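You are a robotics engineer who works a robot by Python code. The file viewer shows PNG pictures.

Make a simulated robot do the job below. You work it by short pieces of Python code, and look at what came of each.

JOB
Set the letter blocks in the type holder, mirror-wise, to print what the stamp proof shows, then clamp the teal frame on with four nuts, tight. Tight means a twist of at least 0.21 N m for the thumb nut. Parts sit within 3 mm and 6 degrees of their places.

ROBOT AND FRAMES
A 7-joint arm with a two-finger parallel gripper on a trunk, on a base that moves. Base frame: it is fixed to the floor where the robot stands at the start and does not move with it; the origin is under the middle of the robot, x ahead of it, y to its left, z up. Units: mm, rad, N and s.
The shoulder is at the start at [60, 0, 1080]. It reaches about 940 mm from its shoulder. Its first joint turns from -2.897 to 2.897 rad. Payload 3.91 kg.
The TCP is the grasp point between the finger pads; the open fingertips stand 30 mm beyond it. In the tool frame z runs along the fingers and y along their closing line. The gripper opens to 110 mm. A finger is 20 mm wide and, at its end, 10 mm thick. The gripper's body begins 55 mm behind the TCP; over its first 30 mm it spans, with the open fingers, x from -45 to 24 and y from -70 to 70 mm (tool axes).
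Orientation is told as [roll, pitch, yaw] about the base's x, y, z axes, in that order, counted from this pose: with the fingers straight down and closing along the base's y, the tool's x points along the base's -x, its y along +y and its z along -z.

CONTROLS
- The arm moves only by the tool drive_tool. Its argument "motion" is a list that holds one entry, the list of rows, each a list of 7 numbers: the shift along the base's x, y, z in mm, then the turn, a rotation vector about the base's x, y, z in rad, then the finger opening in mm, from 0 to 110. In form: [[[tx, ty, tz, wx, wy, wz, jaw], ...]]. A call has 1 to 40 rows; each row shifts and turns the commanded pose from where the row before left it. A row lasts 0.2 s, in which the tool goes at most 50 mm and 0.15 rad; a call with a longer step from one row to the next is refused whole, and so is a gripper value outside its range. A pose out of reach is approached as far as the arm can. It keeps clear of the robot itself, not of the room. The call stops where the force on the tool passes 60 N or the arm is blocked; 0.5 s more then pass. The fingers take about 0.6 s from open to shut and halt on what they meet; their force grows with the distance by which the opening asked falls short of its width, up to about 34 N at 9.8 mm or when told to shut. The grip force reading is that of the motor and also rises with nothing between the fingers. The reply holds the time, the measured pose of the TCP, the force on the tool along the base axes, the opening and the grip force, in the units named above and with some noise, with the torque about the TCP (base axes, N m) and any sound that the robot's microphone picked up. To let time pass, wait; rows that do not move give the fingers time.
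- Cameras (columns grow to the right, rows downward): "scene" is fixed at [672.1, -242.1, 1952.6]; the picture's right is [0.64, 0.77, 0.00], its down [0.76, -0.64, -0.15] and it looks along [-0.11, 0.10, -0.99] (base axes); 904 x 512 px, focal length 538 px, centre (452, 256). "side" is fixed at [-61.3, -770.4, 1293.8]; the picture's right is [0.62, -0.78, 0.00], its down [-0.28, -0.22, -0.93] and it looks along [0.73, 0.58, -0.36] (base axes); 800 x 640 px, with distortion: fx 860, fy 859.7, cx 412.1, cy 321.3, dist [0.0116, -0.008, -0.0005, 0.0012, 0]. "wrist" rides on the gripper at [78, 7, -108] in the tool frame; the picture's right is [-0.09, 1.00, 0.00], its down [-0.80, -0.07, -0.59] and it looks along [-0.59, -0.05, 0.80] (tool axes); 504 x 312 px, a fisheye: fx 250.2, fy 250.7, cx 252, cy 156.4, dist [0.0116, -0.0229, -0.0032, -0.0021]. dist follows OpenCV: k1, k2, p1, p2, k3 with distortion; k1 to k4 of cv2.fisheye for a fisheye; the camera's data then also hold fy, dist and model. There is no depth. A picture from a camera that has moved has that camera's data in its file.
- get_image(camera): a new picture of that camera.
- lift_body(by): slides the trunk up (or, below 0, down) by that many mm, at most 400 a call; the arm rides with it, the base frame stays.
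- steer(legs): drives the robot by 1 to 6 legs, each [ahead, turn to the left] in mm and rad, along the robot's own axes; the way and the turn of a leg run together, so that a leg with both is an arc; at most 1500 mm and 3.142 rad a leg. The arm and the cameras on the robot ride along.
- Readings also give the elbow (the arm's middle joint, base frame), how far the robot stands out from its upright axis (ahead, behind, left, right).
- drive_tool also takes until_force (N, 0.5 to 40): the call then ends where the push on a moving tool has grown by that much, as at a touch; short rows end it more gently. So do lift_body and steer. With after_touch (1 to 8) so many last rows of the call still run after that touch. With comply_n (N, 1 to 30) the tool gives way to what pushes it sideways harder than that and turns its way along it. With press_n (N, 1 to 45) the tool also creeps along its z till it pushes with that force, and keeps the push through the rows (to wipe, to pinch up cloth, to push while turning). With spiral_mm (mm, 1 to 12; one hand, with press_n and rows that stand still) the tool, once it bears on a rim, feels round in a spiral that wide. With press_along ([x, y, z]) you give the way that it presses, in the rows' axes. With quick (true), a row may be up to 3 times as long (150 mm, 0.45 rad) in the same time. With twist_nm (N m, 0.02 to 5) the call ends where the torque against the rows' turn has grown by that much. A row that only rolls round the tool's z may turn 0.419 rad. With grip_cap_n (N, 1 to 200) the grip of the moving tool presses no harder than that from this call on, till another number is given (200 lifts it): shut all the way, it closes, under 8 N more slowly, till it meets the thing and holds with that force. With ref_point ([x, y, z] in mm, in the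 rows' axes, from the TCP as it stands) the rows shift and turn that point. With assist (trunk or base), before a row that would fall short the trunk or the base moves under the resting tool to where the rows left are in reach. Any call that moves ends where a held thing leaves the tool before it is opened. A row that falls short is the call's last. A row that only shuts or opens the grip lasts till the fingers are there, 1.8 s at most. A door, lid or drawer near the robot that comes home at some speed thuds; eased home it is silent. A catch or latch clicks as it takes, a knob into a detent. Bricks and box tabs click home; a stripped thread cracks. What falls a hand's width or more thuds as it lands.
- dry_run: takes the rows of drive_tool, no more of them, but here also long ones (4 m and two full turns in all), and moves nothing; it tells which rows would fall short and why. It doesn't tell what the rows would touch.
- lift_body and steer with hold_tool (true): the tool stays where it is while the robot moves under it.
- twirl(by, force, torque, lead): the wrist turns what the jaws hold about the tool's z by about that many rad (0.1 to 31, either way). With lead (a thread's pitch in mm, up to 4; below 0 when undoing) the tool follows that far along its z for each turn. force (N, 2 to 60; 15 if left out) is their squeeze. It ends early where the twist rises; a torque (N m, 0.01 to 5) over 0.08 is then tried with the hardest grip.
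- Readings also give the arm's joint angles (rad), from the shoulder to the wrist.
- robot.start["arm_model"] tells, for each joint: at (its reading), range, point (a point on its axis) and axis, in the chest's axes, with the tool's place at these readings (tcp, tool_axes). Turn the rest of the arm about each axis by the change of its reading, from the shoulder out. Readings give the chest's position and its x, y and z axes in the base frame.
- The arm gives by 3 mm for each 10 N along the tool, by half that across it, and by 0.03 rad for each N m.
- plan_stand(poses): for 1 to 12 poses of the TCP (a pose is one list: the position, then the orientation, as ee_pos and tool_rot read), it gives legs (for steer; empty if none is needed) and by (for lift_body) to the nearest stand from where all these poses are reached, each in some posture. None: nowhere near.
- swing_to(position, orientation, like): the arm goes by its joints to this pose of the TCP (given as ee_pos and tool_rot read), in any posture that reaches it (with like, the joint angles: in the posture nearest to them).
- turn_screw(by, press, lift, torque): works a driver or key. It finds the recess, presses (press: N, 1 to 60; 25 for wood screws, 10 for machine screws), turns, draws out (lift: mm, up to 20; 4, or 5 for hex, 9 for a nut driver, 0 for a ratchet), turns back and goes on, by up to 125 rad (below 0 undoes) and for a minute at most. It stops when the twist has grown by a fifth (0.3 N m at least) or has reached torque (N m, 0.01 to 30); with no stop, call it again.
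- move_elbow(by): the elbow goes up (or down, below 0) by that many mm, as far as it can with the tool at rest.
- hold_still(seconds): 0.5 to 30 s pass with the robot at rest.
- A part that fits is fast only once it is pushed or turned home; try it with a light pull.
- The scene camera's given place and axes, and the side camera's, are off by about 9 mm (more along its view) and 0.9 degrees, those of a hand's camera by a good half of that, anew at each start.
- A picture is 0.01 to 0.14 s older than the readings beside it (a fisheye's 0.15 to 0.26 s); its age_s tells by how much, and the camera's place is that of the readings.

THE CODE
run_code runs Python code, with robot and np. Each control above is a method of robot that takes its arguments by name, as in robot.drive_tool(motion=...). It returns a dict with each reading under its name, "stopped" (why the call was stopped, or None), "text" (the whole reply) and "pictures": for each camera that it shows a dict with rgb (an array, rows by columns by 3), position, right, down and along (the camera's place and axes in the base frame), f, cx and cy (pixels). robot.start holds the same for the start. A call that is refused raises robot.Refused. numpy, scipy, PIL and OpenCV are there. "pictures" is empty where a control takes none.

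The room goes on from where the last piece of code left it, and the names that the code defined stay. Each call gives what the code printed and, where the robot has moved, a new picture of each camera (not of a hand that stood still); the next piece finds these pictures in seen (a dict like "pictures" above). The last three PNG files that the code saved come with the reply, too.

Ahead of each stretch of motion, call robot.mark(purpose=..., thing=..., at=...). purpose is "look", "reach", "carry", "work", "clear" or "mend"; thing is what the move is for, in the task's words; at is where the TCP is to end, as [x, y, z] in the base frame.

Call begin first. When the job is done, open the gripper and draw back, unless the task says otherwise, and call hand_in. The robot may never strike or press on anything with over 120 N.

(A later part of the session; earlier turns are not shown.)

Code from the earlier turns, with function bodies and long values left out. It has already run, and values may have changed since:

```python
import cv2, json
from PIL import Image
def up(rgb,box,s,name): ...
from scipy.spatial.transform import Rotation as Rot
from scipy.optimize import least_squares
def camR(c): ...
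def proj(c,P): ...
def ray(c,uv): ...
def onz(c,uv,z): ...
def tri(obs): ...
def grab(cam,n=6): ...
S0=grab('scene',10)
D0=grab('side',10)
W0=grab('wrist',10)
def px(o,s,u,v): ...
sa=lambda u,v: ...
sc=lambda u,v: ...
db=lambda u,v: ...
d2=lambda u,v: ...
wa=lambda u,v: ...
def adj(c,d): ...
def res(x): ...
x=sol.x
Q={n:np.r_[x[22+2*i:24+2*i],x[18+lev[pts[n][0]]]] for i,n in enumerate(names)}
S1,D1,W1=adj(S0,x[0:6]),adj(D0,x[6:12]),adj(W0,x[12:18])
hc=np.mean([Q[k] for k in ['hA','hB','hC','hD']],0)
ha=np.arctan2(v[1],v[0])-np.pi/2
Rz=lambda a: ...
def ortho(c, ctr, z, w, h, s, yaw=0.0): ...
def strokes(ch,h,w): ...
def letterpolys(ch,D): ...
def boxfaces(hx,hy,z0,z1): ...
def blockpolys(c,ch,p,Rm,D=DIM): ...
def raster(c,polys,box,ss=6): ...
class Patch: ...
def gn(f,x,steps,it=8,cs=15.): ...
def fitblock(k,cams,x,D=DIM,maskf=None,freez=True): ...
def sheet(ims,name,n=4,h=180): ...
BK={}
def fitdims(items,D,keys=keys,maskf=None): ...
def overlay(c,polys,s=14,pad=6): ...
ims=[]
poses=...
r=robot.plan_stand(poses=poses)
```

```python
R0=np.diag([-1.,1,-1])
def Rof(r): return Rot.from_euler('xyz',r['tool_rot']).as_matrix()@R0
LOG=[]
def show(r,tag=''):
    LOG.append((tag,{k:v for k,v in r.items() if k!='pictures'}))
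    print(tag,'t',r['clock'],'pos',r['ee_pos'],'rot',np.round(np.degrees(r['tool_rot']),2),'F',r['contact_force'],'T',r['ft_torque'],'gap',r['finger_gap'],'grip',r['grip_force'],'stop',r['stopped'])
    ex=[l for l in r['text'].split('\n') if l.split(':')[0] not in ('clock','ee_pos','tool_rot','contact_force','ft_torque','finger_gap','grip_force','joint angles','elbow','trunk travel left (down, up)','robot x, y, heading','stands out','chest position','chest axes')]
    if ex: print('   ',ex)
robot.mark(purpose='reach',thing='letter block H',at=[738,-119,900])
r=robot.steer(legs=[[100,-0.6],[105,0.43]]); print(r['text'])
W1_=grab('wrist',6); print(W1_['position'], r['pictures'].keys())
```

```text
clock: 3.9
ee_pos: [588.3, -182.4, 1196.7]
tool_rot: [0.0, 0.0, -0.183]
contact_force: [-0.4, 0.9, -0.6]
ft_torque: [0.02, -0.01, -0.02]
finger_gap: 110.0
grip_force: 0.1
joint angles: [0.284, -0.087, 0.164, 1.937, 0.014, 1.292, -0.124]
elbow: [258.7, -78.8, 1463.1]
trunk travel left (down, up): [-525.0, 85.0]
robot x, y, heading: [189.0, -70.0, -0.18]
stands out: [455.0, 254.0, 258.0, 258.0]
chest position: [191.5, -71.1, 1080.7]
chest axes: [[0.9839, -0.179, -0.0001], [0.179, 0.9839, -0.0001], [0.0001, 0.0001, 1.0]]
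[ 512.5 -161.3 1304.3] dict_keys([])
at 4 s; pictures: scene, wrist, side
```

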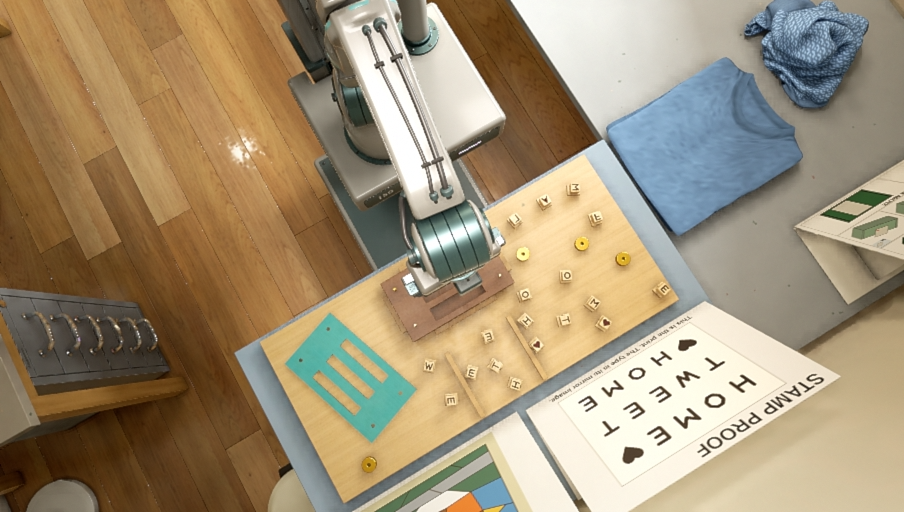

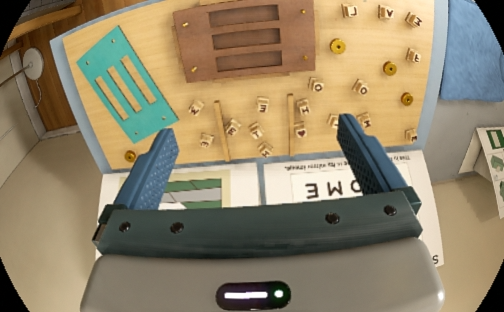

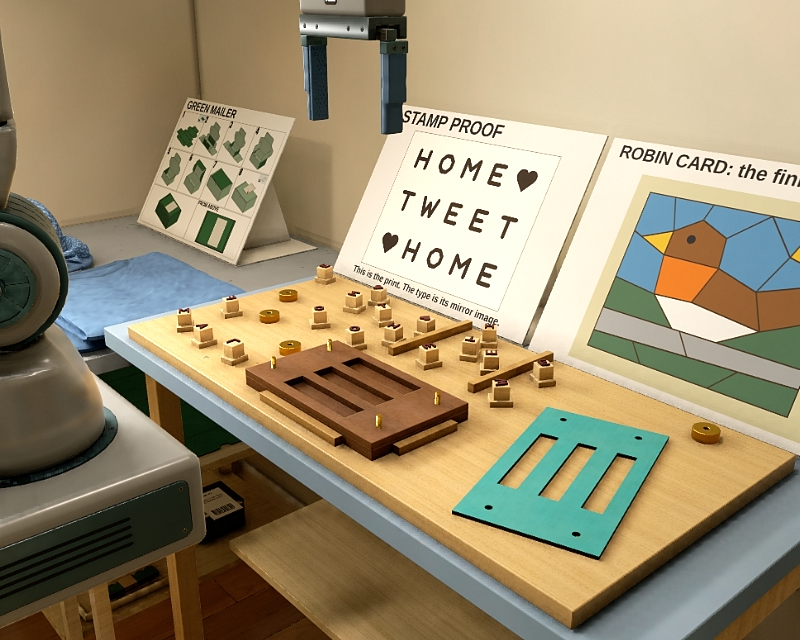

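```python
VIEWS=[('start',W0,robot.start),('stand',W1_,r)]
class St: pass
C=St(); C.p=np.array(r['ee_pos'],float); C.yaw=r['tool_rot'][2]; C.jaw=110.
def plan(wps,v=38.,w=.14,blend=25.,ease=True):
    # wps: list of (pos,yaw,jaw); rounded corners, even pace
    K=[np.r_[C.p,C.yaw,C.jaw]]+[np.r_[p,y,j] for p,y,j in wps]; K=np.array(K,float)
    pts=[K[0]]
    for i in range(1,len(K)-1):
        a,b,c=K[i-1],K[i],K[i+1]; la=np.linalg.norm(b[:3]-a[:3]); lc=np.linalg.norm(c[:3]-b[:3])
        p0=b+(a-b)*min(.5,blend/max(la,1e-6)); p2=b+(c-b)*min(.5,blend/max(lc,1e-6))
        pts+=[(1-t)**2*p0+2*t*(1-t)*b+t*t*p2 for t in np.linspace(0,1,12)]
    pts.append(K[-1]); pts=np.array(pts); d=np.diff(pts,axis=0)
    dt=np.maximum(np.linalg.norm(d[:,:3],axis=1)/v,np.abs(d[:,3])/w)+1e-9; T=np.r_[0,np.cumsum(dt)]
    n=int(np.ceil(T[-1]+(1.2 if ease else 0))); n=max(n,1)
    sp=np.ones(n)
    if ease and n>=3: sp[0]=.5; sp[-1]=.35
    s=np.r_[0,np.cumsum(sp)]/sp.sum()*T[-1]
    Z=np.array([np.interp(s,T,pts[:,i]) for i in range(5)]).T
    rows=[[*(Z[i+1,:3]-Z[i,:3]),0,0,Z[i+1,3]-Z[i,3],Z[i+1,4]] for i in range(n)]
    return [[float(a) for a in q] for q in rows],K[-1]
def go(wps,tag='',**kw):
    pk={k:kw.pop(k) for k in ('v','w','blend','ease') if k in kw}
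    rows,end=plan(wps,**pk)
    for i in range(0,len(rows),40):
        r=robot.drive_tool(motion=[rows[i:i+40]],**kw)
        if r['stopped']: break
    C.jaw=end[4]
    if r['stopped']: C.p=np.array(r['ee_pos'],float); C.yaw=r['tool_rot'][2]
    else: C.p=end[:3].copy(); C.yaw=end[3]
    show(r,tag); print('    cmd',C.p,round(np.degrees(C.yaw),2),'j',r['joint angles']); C.r=r
    return r
rad=np.radians
for nm,p,y in [('E1',(868,130,900),1),('n4',(750,-529,890),-30),('H2',(817,-215,900),120),('M1',(600,134,900),-40),('E3',(745,-266,900),-144),('slotA',(548,-140,915),80),('slotB',(548,-140,915),-100),('slotB2',(534,-226,915),-100),('stud',(557,-89,915),0)]:
    d=np.array(p)-C.p
    o=robot.dry_run(motion=[[[*map(float,d),0,0,float(rad(y)-C.yaw),32]]]); print(nm,o['text'])
```

```text
E1 every row is in reach
n4 every row is in reach
H2 every row is in reach
M1 every row is in reach
E3 every row is in reach
slotA every row is in reach
slotB every row is in reach
slotB2 every row is in reach
stud every row is in reach
at 4 s; pictures: scene, wrist, side
```

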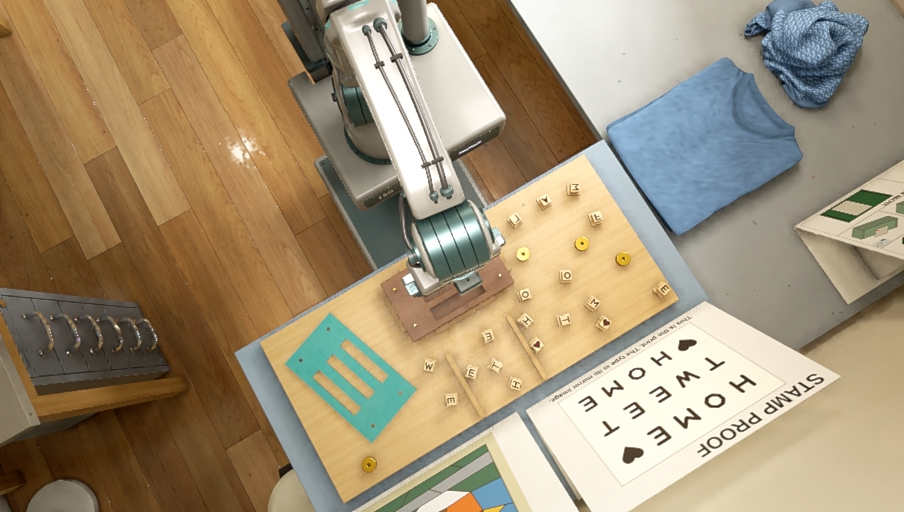

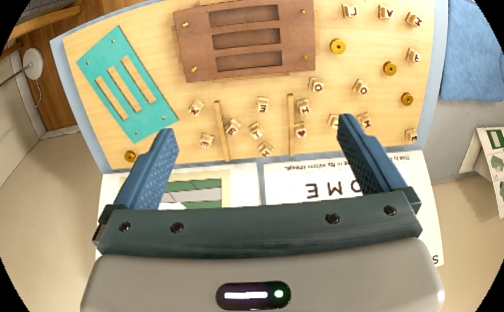

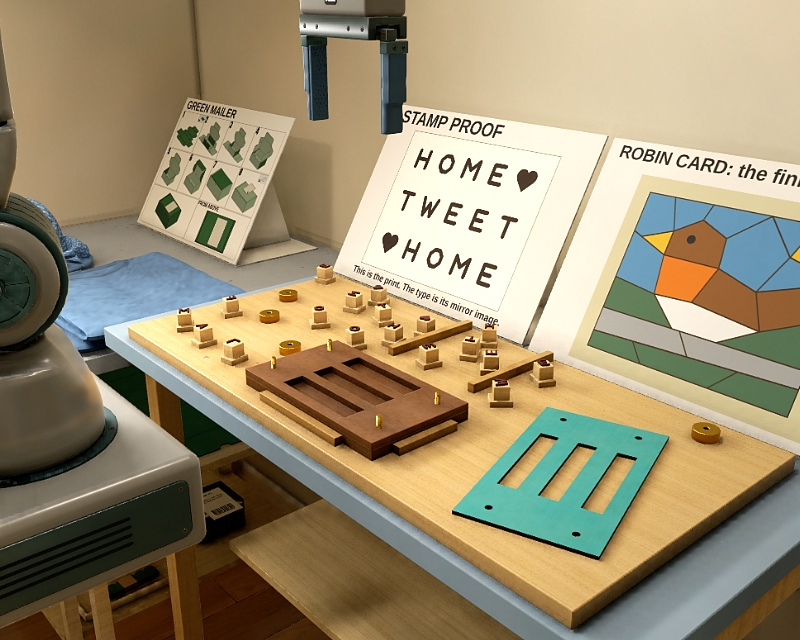

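```python
Dside=[(grab('side',4),r)]
robot.mark(purpose='reach',thing='letter block H',at=[738,-119,900])
b=BK['H1']
r=go([((b[0],b[1],975),b[3]-np.pi/2,34),((b[0],b[1],940),b[3]-np.pi/2,34)],'hoverH1')
def snap(tag,n=5):
    c=grab('wrist',n); VIEWS.append((tag,c,C.r)); return c
c=snap('hoverH1'); print(c['position'],c['along'])
Dside.append((grab('side',4),r))
up(c['rgb'],(0,0,504,230),3,'a.png')
```

```text
hoverH1 t 7.6 pos [734.5, -114.7, 937.9] rot [-0.11 -0.06 95.57] F [0.1, 0.3, -0.5] T [0.04, -0.02, -0.01] gap 33.8 grip 0.1 stop None
    ["joints allow a turn about the tool's z of: [5.585, -2.094]"]
    cmd [ 737.56 -119.21  940.  ] 95.37 j [0.171, 0.572, 0.361, 1.892, -0.291, 0.728, -1.491]
[ 735.  -192.4 1046.8] [-0.    0.59 -0.8 ]
at 8 s; pictures: scene, wrist, side, a.png
```

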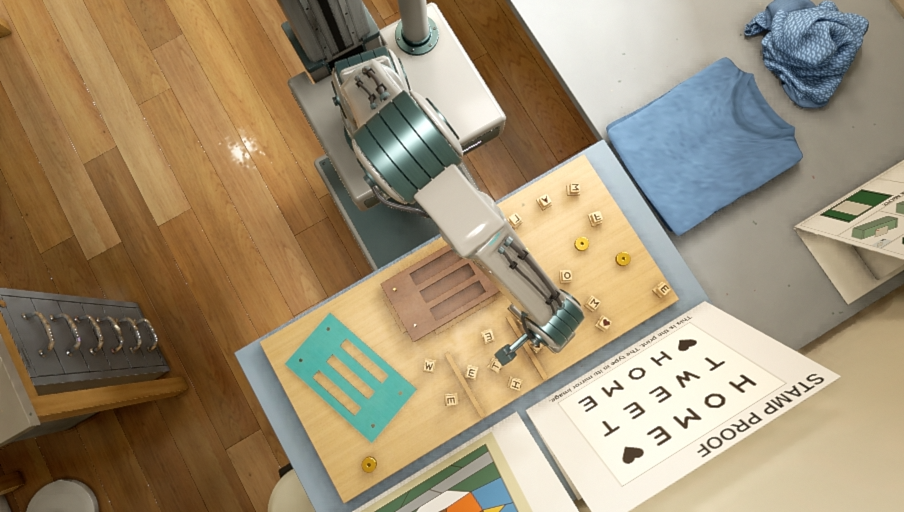

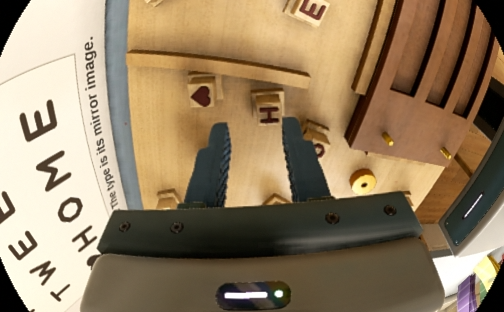

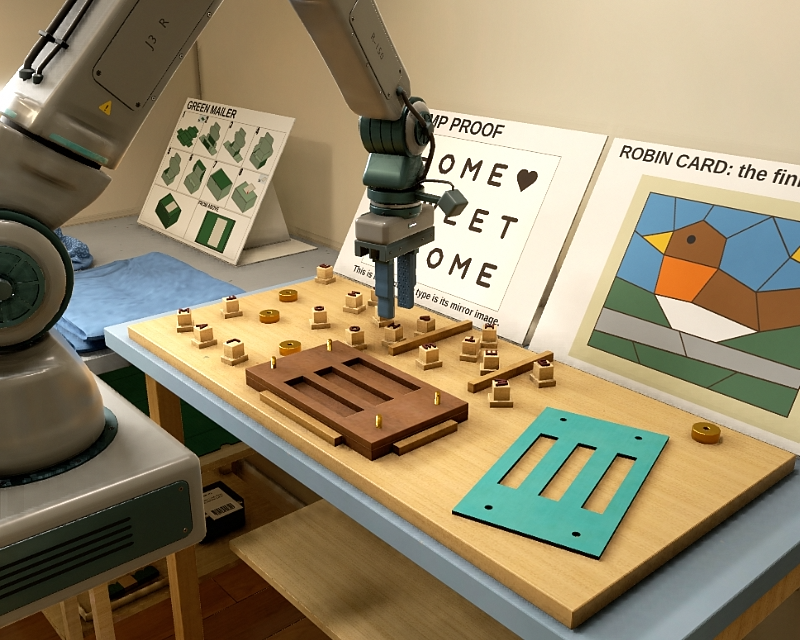

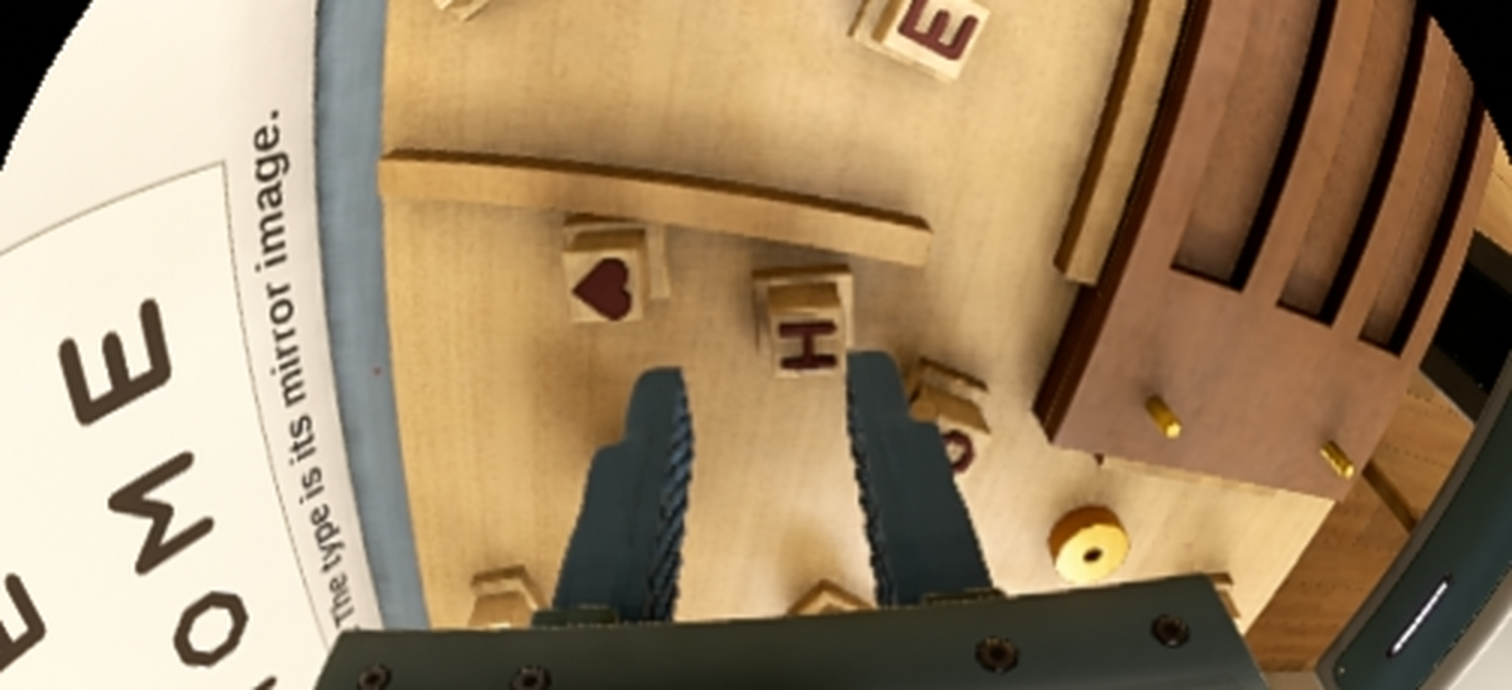

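```python
print(r['text'])
for i in range(4):
    h=robot.hold_still(seconds=0.5); w=robot.get_image(camera='wrist')['pictures']['wrist']
    print(h['ee_pos'],h['tool_rot'],h['chest position'],h['robot x, y, heading'],w['position'],w['along']*1000,w['right']*1000)
```

```text
clock: 7.6
ee_pos: [734.5, -114.7, 937.9]
tool_rot: [-0.002, -0.001, 1.668]
contact_force: [0.1, 0.3, -0.5]
ft_torque: [0.04, -0.02, -0.01]
finger_gap: 33.8
grip_force: 0.1
joint angles: [0.171, 0.572, 0.361, 1.892, -0.291, 0.728, -1.491]
elbow: [476.7, -149.4, 1379.8]
joints allow a turn about the tool's z of: [5.585, -2.094]
trunk travel left (down, up): [-525.0, 85.0]
robot x, y, heading: [189.1, -70.0, -0.18]
stands out: [603.0, 254.0, 258.0, 258.0]
chest position: [191.6, -71.3, 1080.7]
chest axes: [[0.984, -0.1783, -0.0001], [0.1783, 0.984, 0.0], [0.0001, 0.0, 1.0]]
[734.5, -114.4, 938.1] [-0.002, -0.001, 1.666] [191.5, -71.2, 1080.7] [189.1, -70.0, -0.18] [ 734.9 -192.1 1047.1] [  -3.6  593.6 -804.7] [-1000.     -7.3    -0.9]
[734.5, -114.5, 938.2] [-0.002, -0.001, 1.666] [191.6, -71.2, 1080.7] [189.1, -70.0, -0.18] [ 734.9 -192.2 1047.1] [  -3.4  593.6 -804.7] [-1000.    -7.    -1.]
[734.5, -114.5, 938.2] [-0.002, -0.001, 1.666] [191.6, -71.2, 1080.7] [189.1, -70.0, -0.18] [ 734.8 -192.2 1047.1] [  -3.5  593.6 -804.7] [-1000.     -7.     -0.9]
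[734.5, -114.5, 938.2] [-0.002, -0.001, 1.666] [191.6, -71.2, 1080.7] [189.1, -70.0, -0.18] [ 734.8 -192.2 1047.1] [  -3.5  593.6 -804.7] [-1000.     -7.     -0.9]
at 10 s; pictures: scene, wrist, side
```

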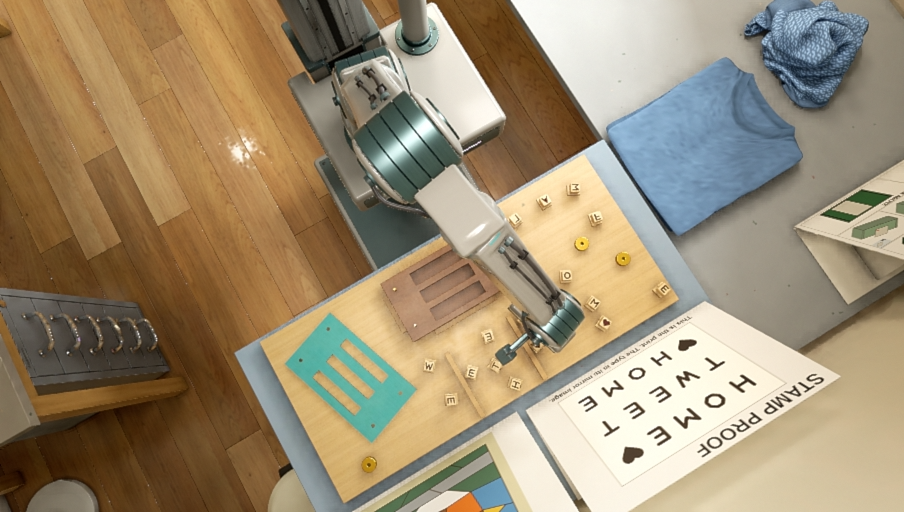

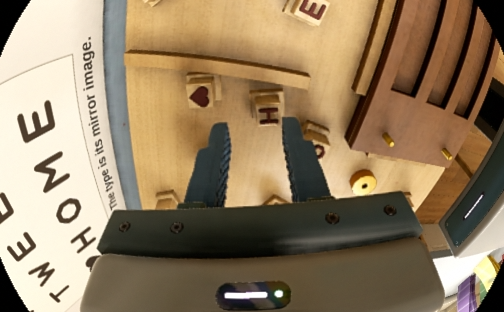

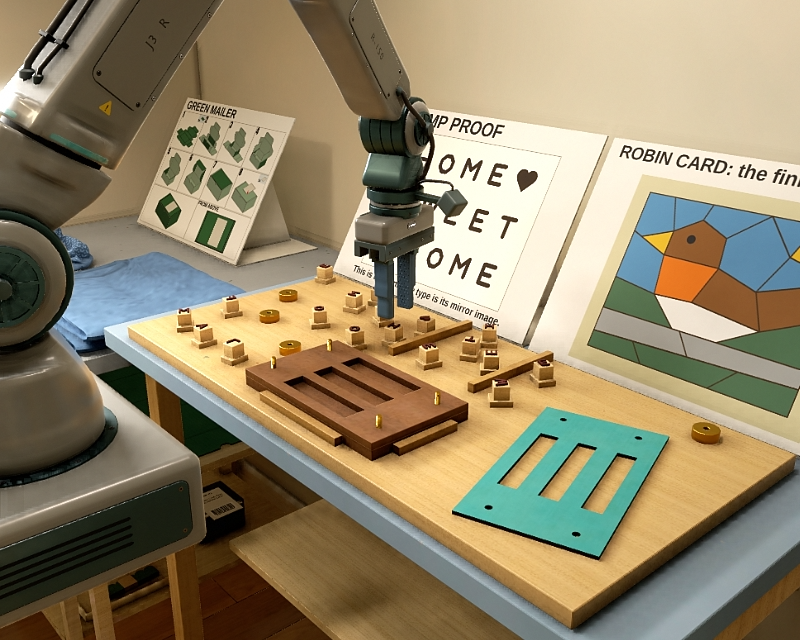

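```python
C.r=h; c=grab('wrist',8); VIEWS[-1]=('hoverH1',c,h)
from scipy.ndimage import map_coordinates
HD=dict(hx=66.,hy=115.6,sw=26.3,sl=112.4,pitch=40.4,dep=7.,th=20.,sx=40.4,sy=96.)
HP=np.r_[hc,ha]
def holder_segs(HP,HD=HD):
    S=[]; a,b=HD['hx'],HD['hy']
    def rect(cx,a,b,z,kind):
        for n,p,q in [((1,0),(cx+a,-b),(cx+a,b)),((-1,0),(cx-a,-b),(cx-a,b)),((0,1),(cx-a,b),(cx+a,b)),((0,-1),(cx-a,-b),(cx+a,-b))]:
            S.append((kind,np.array([*n,0.]),np.array([*p,z]),np.array([*q,z])))
    rect(0,a,b,0,'out')
    for i in (-1,0,1):
        rect(i*HD['pitch'],HD['sw']/2,HD['sl']/2,0,'rim'); rect(i*HD['pitch'],HD['sw']/2,HD['sl']/2,-HD['dep'],'floor')
    Rm=Rz(HP[3]); return [(k,Rm@n,Rm@p+HP[:3],Rm@q+HP[:3]) for k,n,p,q in S]
def draw(c,curves,s=3,box=None,name=None):
    x0,y0,x1,y1=box or (0,0,c['rgb'].shape[1],c['rgb'].shape[0])
    im=cv2.resize(c['rgb'][y0:y1,x0:x1],None,fx=s,fy=s,interpolation=cv2.INTER_CUBIC)
    for V in curves:
        V=np.array(V); V=np.vstack([np.linspace(V[i],V[i+1],8) for i in range(len(V)-1)])
        cv2.polylines(im,[np.round((proj(c,V)-[x0,y0]+.5)*s*16).astype(np.int32)],False,(0,255,0),1,cv2.LINE_AA,4)
    if name: Image.fromarray(im).save(name)
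    return im
def bcurves(c,k,x): return [np.vstack([V,V[:1]]) for l,V in blockpolys(c,k[0],x[:3],Rz(x[3])) if l<11]
def fcurves(p,Rm,gap):
    o=[]
    for sg in (1,-1):
        y0=sg*gap/2; y1=sg*(gap/2+10)
        for V in ([[10,y0,-50],[10,y0,30],[10,y1,30],[10,y1,10]],[[10,y0,30],[-10,y0,30],[-10,y0,-50]]):
            o.append(np.array(V,float)@Rm.T+p)
    return o
for (tag,cc,rr),nm in zip(VIEWS[1:],'ab'):
    cur=[[p,q] for k,n,p,q in holder_segs(HP) if k!='floor']
    for k in BK: cur+=bcurves(cc,k,BK[k])
    cur+=fcurves(np.array(rr['ee_pos']),Rof(rr),rr['finger_gap'])
    draw(cc,cur,4,(60,0,480,220),nm+'.png')
```

```text
at 10 s; pictures: a.png, b.png
```

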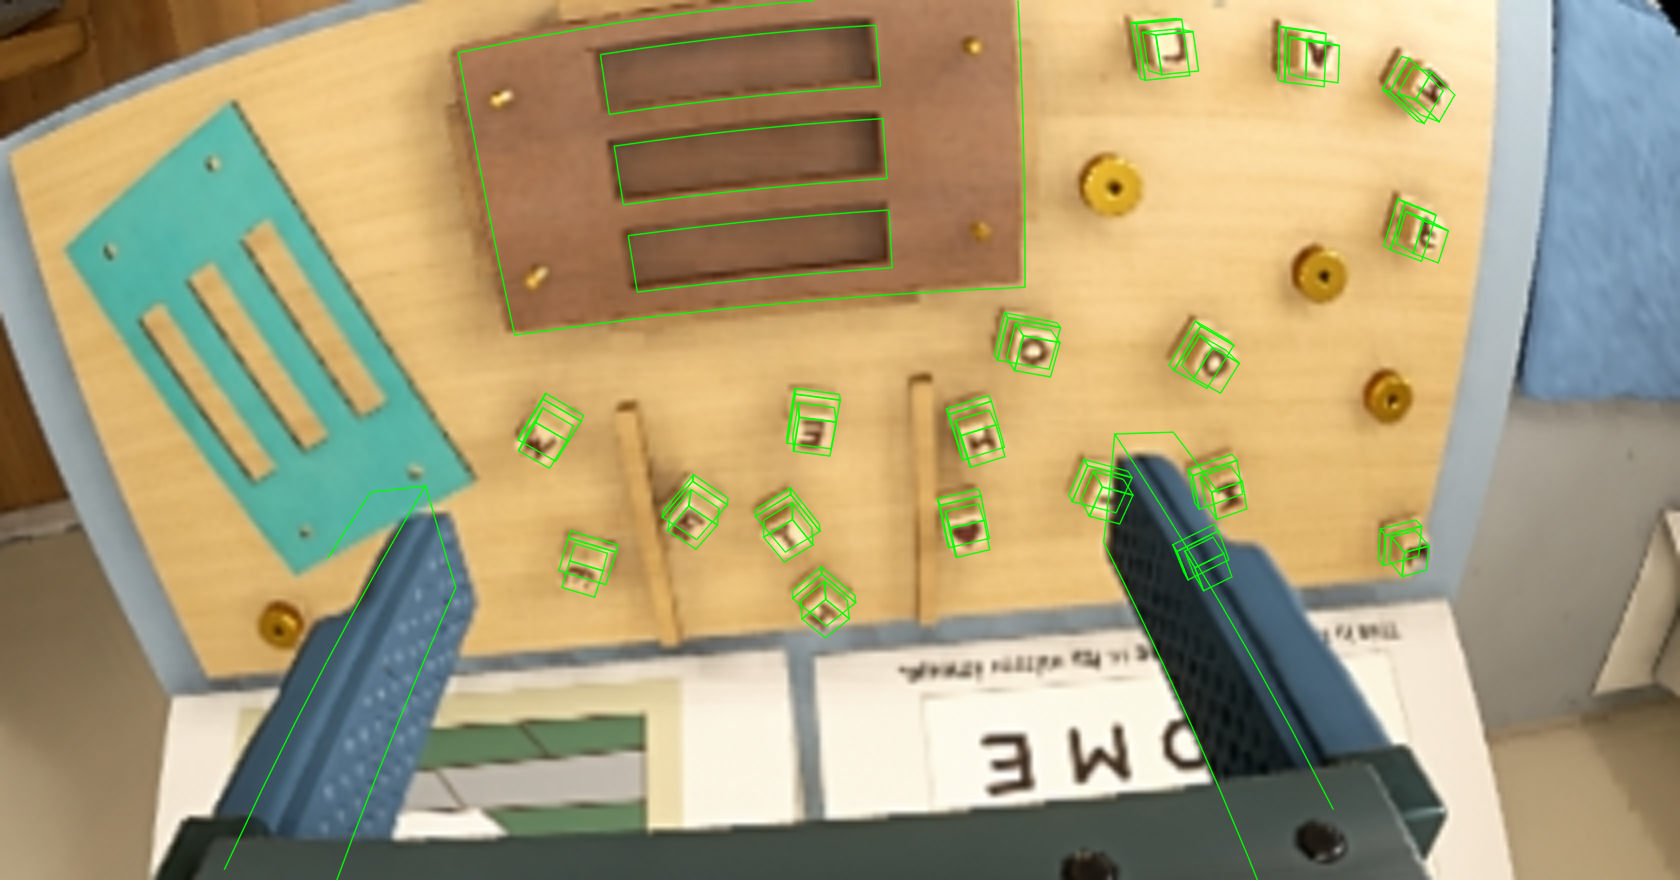

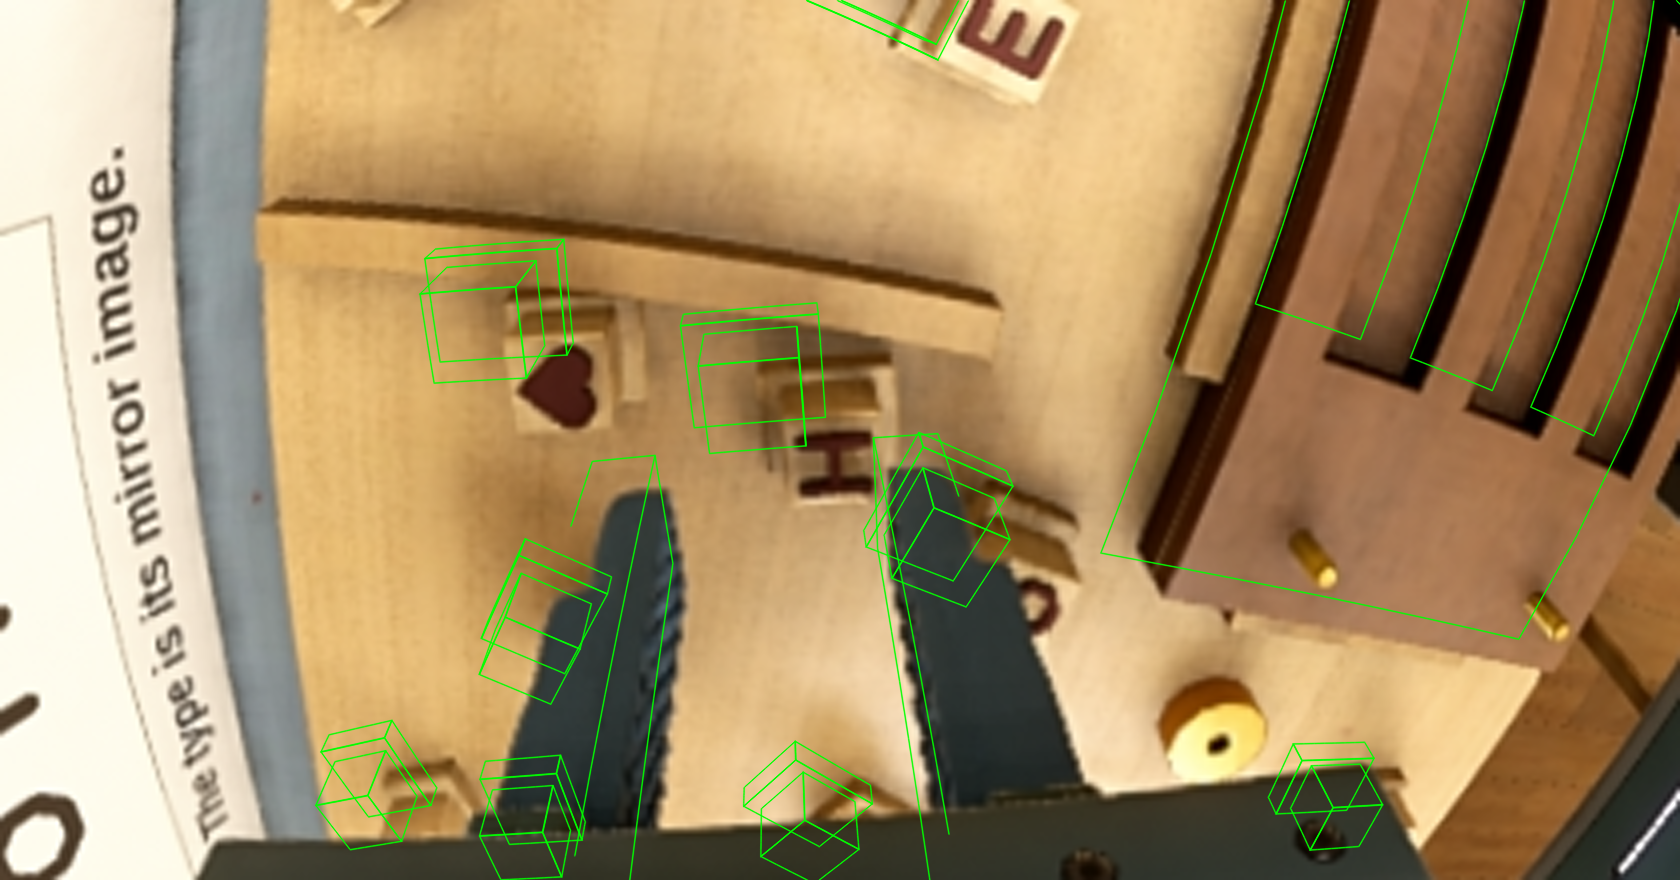

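```python
def notfinger(img): 
    m=(img[...,0]<img[...,2]+6)
    return ~(cv2.dilate(m.astype(np.uint8),np.ones((3,3),np.uint8))>0)
def handmask(c):
    img=c['rgb'].astype(int); m=(img[...,2]>img[...,0]+3)|((img[...,1]>img[...,0]+3))
    m=cv2.morphologyEx(m.astype(np.uint8),cv2.MORPH_OPEN,np.ones((3,3),np.uint8))
    if c.get('model')=='fisheye':
        m[190:]=1; yy,xx=np.mgrid[:312,:504]; m[np.hypot(xx-252,yy-156)>255]=1
    return cv2.dilate(m,np.ones((5,5),np.uint8))>0
def findedges(c,pts,tans,rng=2.5,thr=6.,bad=None,pol=None):
    # pts, tans in 3D; returns index, found pixel, normal
    q=proj(c,pts); t=proj(c,pts+tans*.5)-q; t/=np.linalg.norm(t,axis=1)[:,None]; n=np.c_[-t[:,1],t[:,0]]
    H,Wd=c['rgb'].shape[:2]; ok=(q[:,0]>3)&(q[:,0]<Wd-4)&(q[:,1]>2)&(q[:,1]<H-3)
    if bad is not None: ok&=~bad[q[:,1].clip(0,H-1).astype(int),q[:,0].clip(0,Wd-1).astype(int)]
    s=np.arange(-rng-.5,rng+.51,.25); g=c['rgb'].astype(float).mean(2)
    pr=0
    for a in (-1,0,1):
        xy=q[:,None,:]+n[:,None,:]*s[None,:,None]+t[:,None,:]*a
        pr=pr+map_coordinates(g,[xy[...,1],xy[...,0]],order=3,mode='nearest')/3
    d=pr[:,4:]-pr[:,:-4]; s2=s[2:-2]
    if pol is not None: d=np.where(pol[:,None]==0,np.abs(d),d*(np.sign(np.sum(n*pol_dir,1))*pol)[:,None]) if False else np.abs(d)
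    else: d=np.abs(d)
    i=d.argmax(1); ok&=(i>0)&(i<d.shape[1]-1); i=i.clip(1,d.shape[1]-2); k=np.arange(len(i))
    a,b,e=d[k,i-1],d[k,i],d[k,i+1]; off=s2[i]+.25*.5*(a-e)/np.minimum(a-2*b+e,-1e-9); ok&=b>thr
    return np.where(ok)[0],(q+n*off[:,None])[ok],n[ok],b[ok]
def holder_samples(c,HP,HD=HD,step=3.):
    idx=[];ts=[]
    for i,(k,n,p,q) in enumerate(holder_segs(HP,HD)):
        L=np.linalg.norm(q-p); t=np.arange(3,L-2.9,step)/L; P=p+np.outer(t,q-p)
        sep=np.linalg.norm(proj(c,P)-proj(c,P+[0,0,HD['dep']*(1 if k=='floor' else -1)]),axis=1)
        face=(c['position']-P)@n; dv=(c['position']-P); sl=np.abs(face)/dv[:,2]*HD['dep']/np.linalg.norm(dv,axis=1)*c['f']*dv[:,2]/np.linalg.norm(dv,axis=1)
        if k=='floor': keep=(face<0)&(sl>3)&(t*L>9)&(t*L<L-9)
        elif k=='rim': keep=(face>0)|(sl>2.5)
        else: keep=(face<0)|(sl>2.5)
        idx+=[i]*keep.sum(); ts+=list(t[keep])
    return np.array(idx),np.array(ts)
def seg_pts(segs,idx,ts):
    P=np.array([s[2] for s in segs]);Qq=np.array([s[3] for s in segs]); d=Qq[idx]-P[idx]
    return P[idx]+d*ts[:,None],d/np.linalg.norm(d,axis=1)[:,None]
def holder_obs(c,HP,HD=HD,rng=2.,bad=None):
    idx,ts=holder_samples(c,HP,HD); P,T=seg_pts(holder_segs(HP,HD),idx,ts)
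    j,uv,n,g=findedges(c,P,T,rng,bad=bad); return idx[j],ts[j],uv,n,g
def holder_res(c,HP,HD,ob):
    P,T=seg_pts(holder_segs(HP,HD),ob[0],ob[1]); return np.sum((proj(c,P)-ob[2])*ob[3],1)
wb=lambda u,v:px((60,0),4,u,v)
hw=lambda x,y,z=0:Rz(HP[3])@[x,y,z]+HP[:3]
cor=[(hw(66,115.6),wb(1166,596)),(hw(-66,115.6),wb(1553,670)),(hw(53.5,56.5),wb(1322,359)),(hw(27.3,56.5),wb(1421,390)),(hw(13.1,56.5),wb(1464,410)),(hw(-13.1,56.5),wb(1540,437)),(hw(-53.5,56.5),wb(1632,478)),
(BK['H1'][:3]+[0,0,25.3],wb(835,463)),(BK['V2'][:3]+[0,0,25.3],wb(560,387)),(BK['E2'][:3]+[0,0,25.3],wb(1010,30)),(Q['n1'],wb(1218,743))]
cc=VIEWS[2][1]
s=least_squares(lambda d:np.ravel([proj(adj(cc,d),P)[0]-uv for P,uv in cor]),np.zeros(6),x_scale=[1,1,1,.01,.01,.01]); print(s.x*[1,1,1,57.3,57.3,57.3],s.fun)
VC=[adj(W0,x[12:18]),adj(VIEWS[1][1],x[12:18]),adj(cc,s.x)]
cur=[[p,q] for k,n,p,q in holder_segs(HP)]
for k in BK: cur+=bcurves(VC[2],k,BK[k])
draw(VC[2],cur,4,(60,0,480,220),'b.png');
up(VIEWS[2][1]['rgb'],(170,90,350,230),9,'a.png')
```

```text
[ 13.73 -10.03  -3.87   0.53  -0.5   -0.35] [ 0.13 -0.27  0.22 -0.07  0.38 -0.03 -0.37  0.42  0.34 -0.35 -0.13  0.24 -0.18  0.03  1.06 -0.59 -0.88  0.02 -0.37  0.52 -0.22  0.14]
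at 10 s; pictures: b.png, a.png
```

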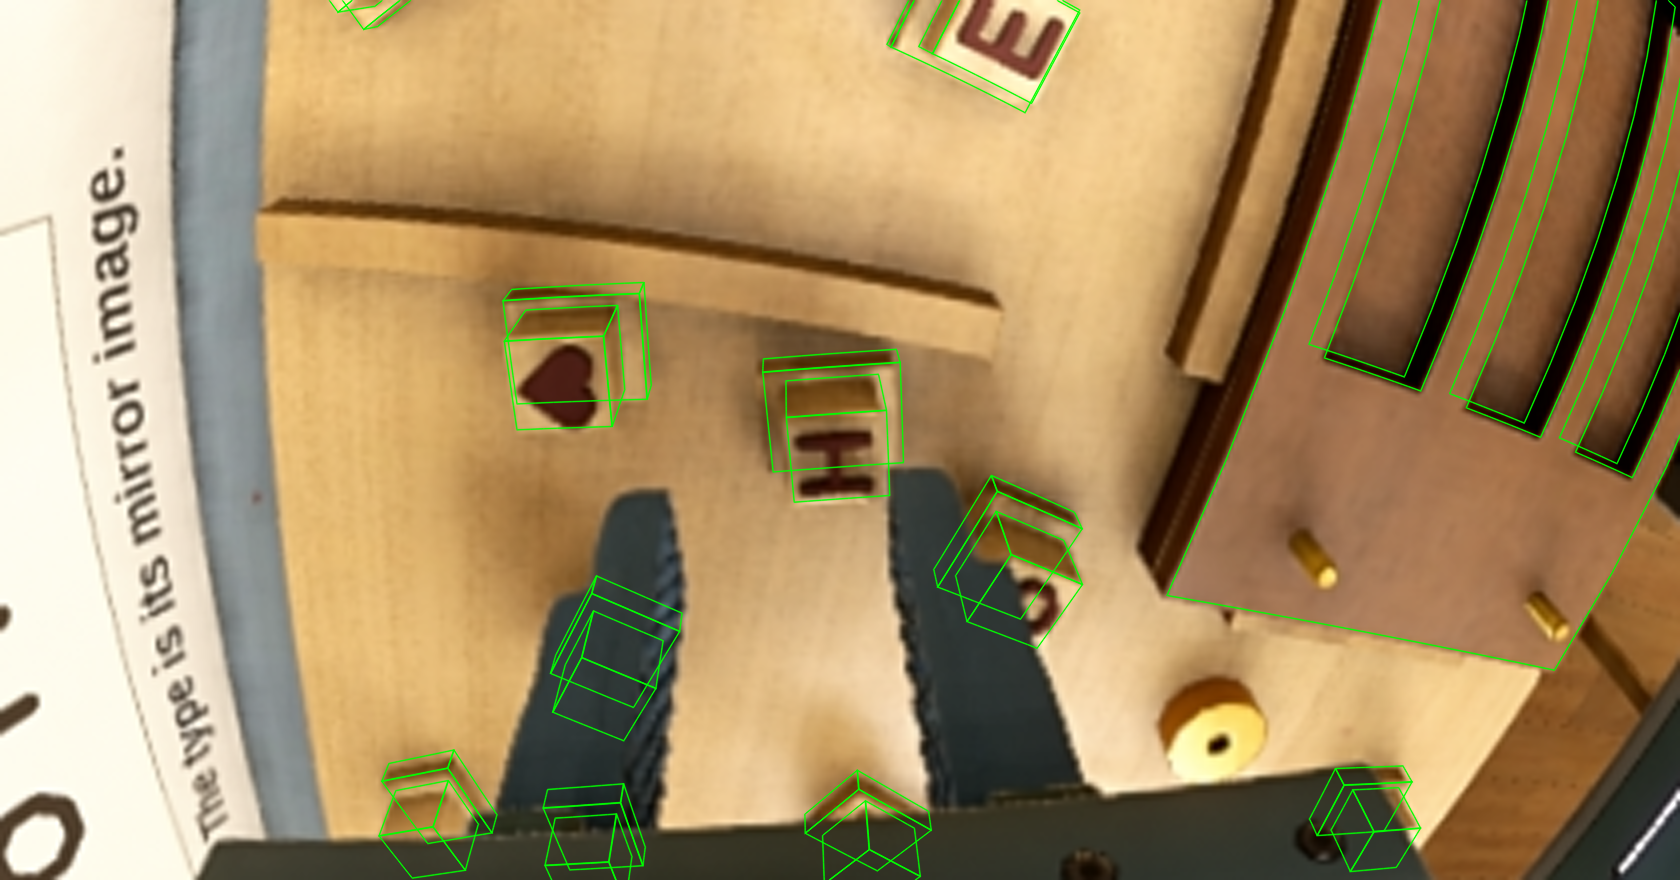

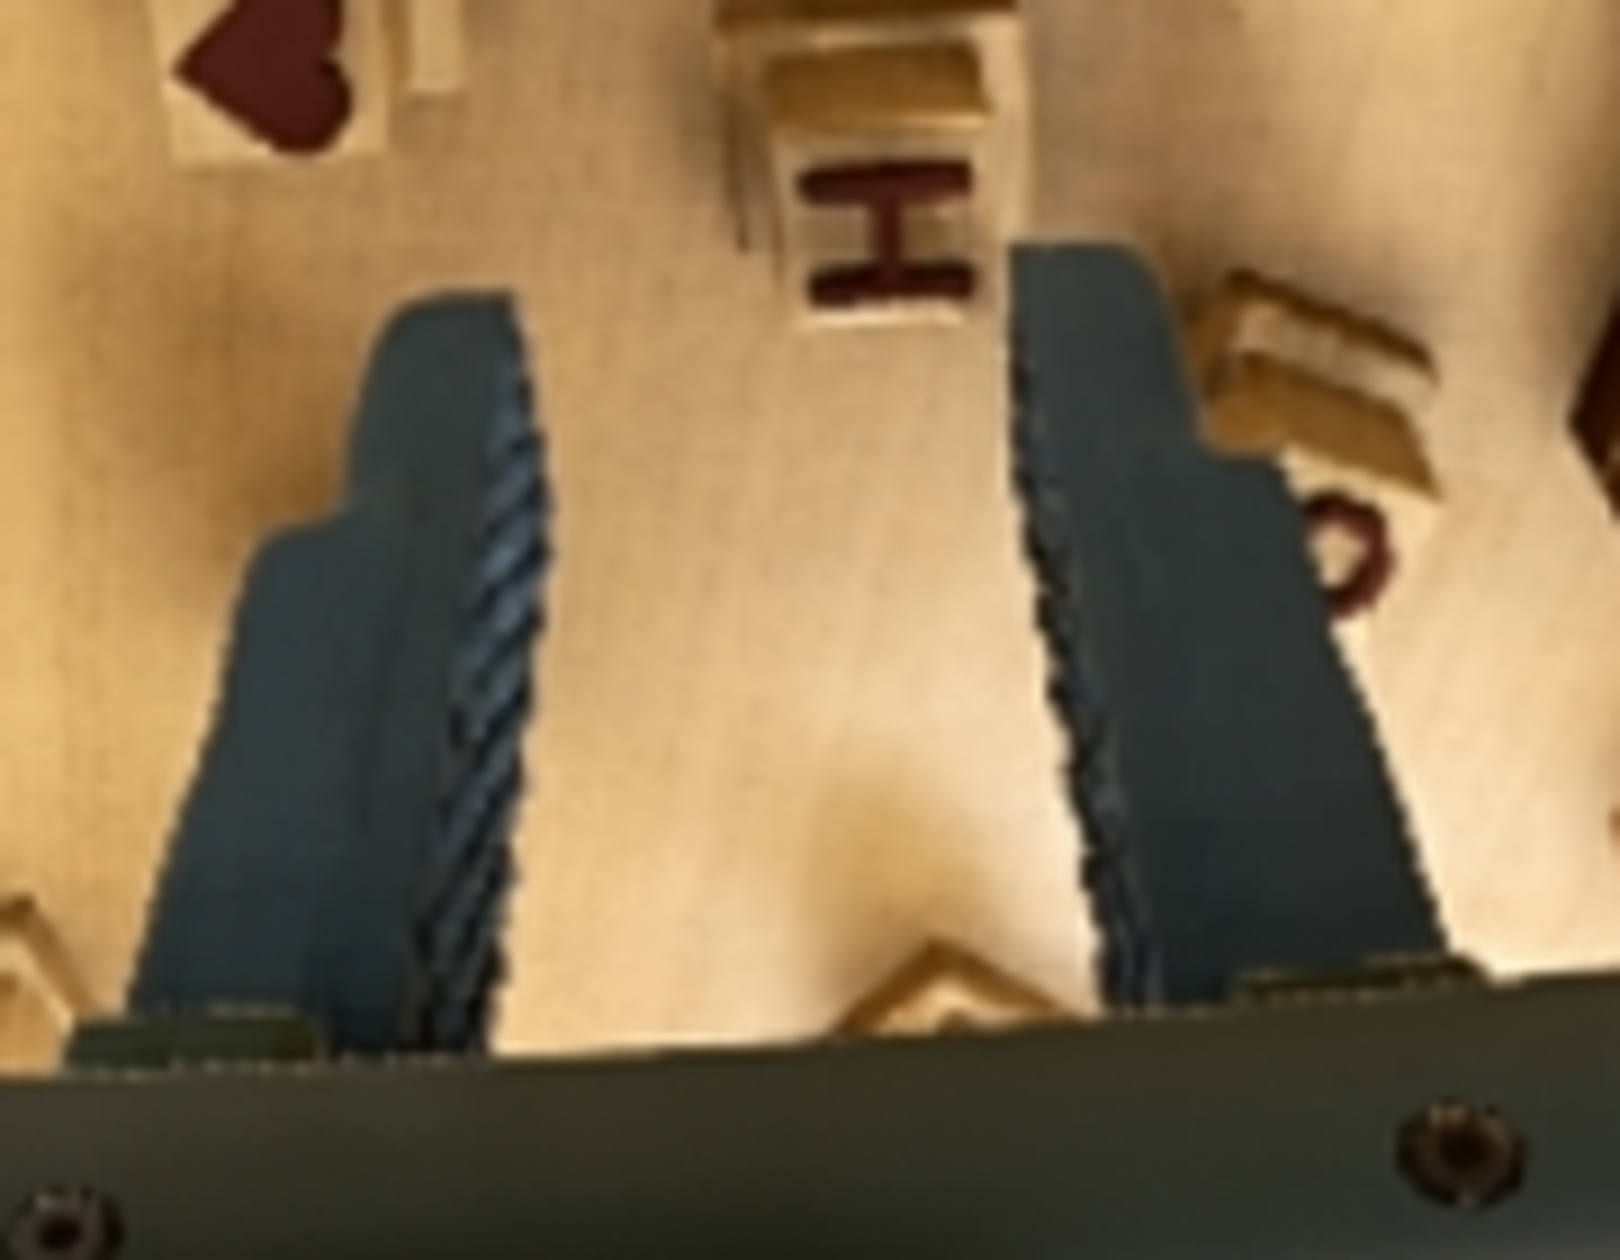

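```python
im=VIEWS[1][1]['rgb']
Image.fromarray(np.hstack([cv2.resize(im[110:220,100:200],None,fx=9,fy=9,interpolation=cv2.INTER_CUBIC),cv2.resize(im[100:210,320:420],None,fx=9,fy=9,interpolation=cv2.INTER_CUBIC)])).save('a.png')
def withcam(c,ref): 
    o=dict(ref); o['rgb']=c['rgb']; return o
SD=[(D0,robot.start),Dside[0],(grab('side',6),h)]
ims=[]
for (cs,rr),box in zip(SD,[(40,20,190,150),(285,15,435,145),(330,205,480,335)]):
    cs=withcam(cs,D1); p=np.array(rr['ee_pos'])
    ims.append(draw(cs,fcurves(p,Rof(rr),rr['finger_gap']),6,box))
Image.fromarray(np.hstack(ims[:2])).save('b.png')
cs=withcam(SD[2][0],D1)
Image.fromarray(np.hstack([draw(cs,[],10,(350,240,440,345)),draw(cs,fcurves(np.array(h['ee_pos']),Rof(h),h['finger_gap']),10,(350,240,440,345))])).save('c.png')
```

```text
at 10 s; pictures: a.png, b.png, c.png
```

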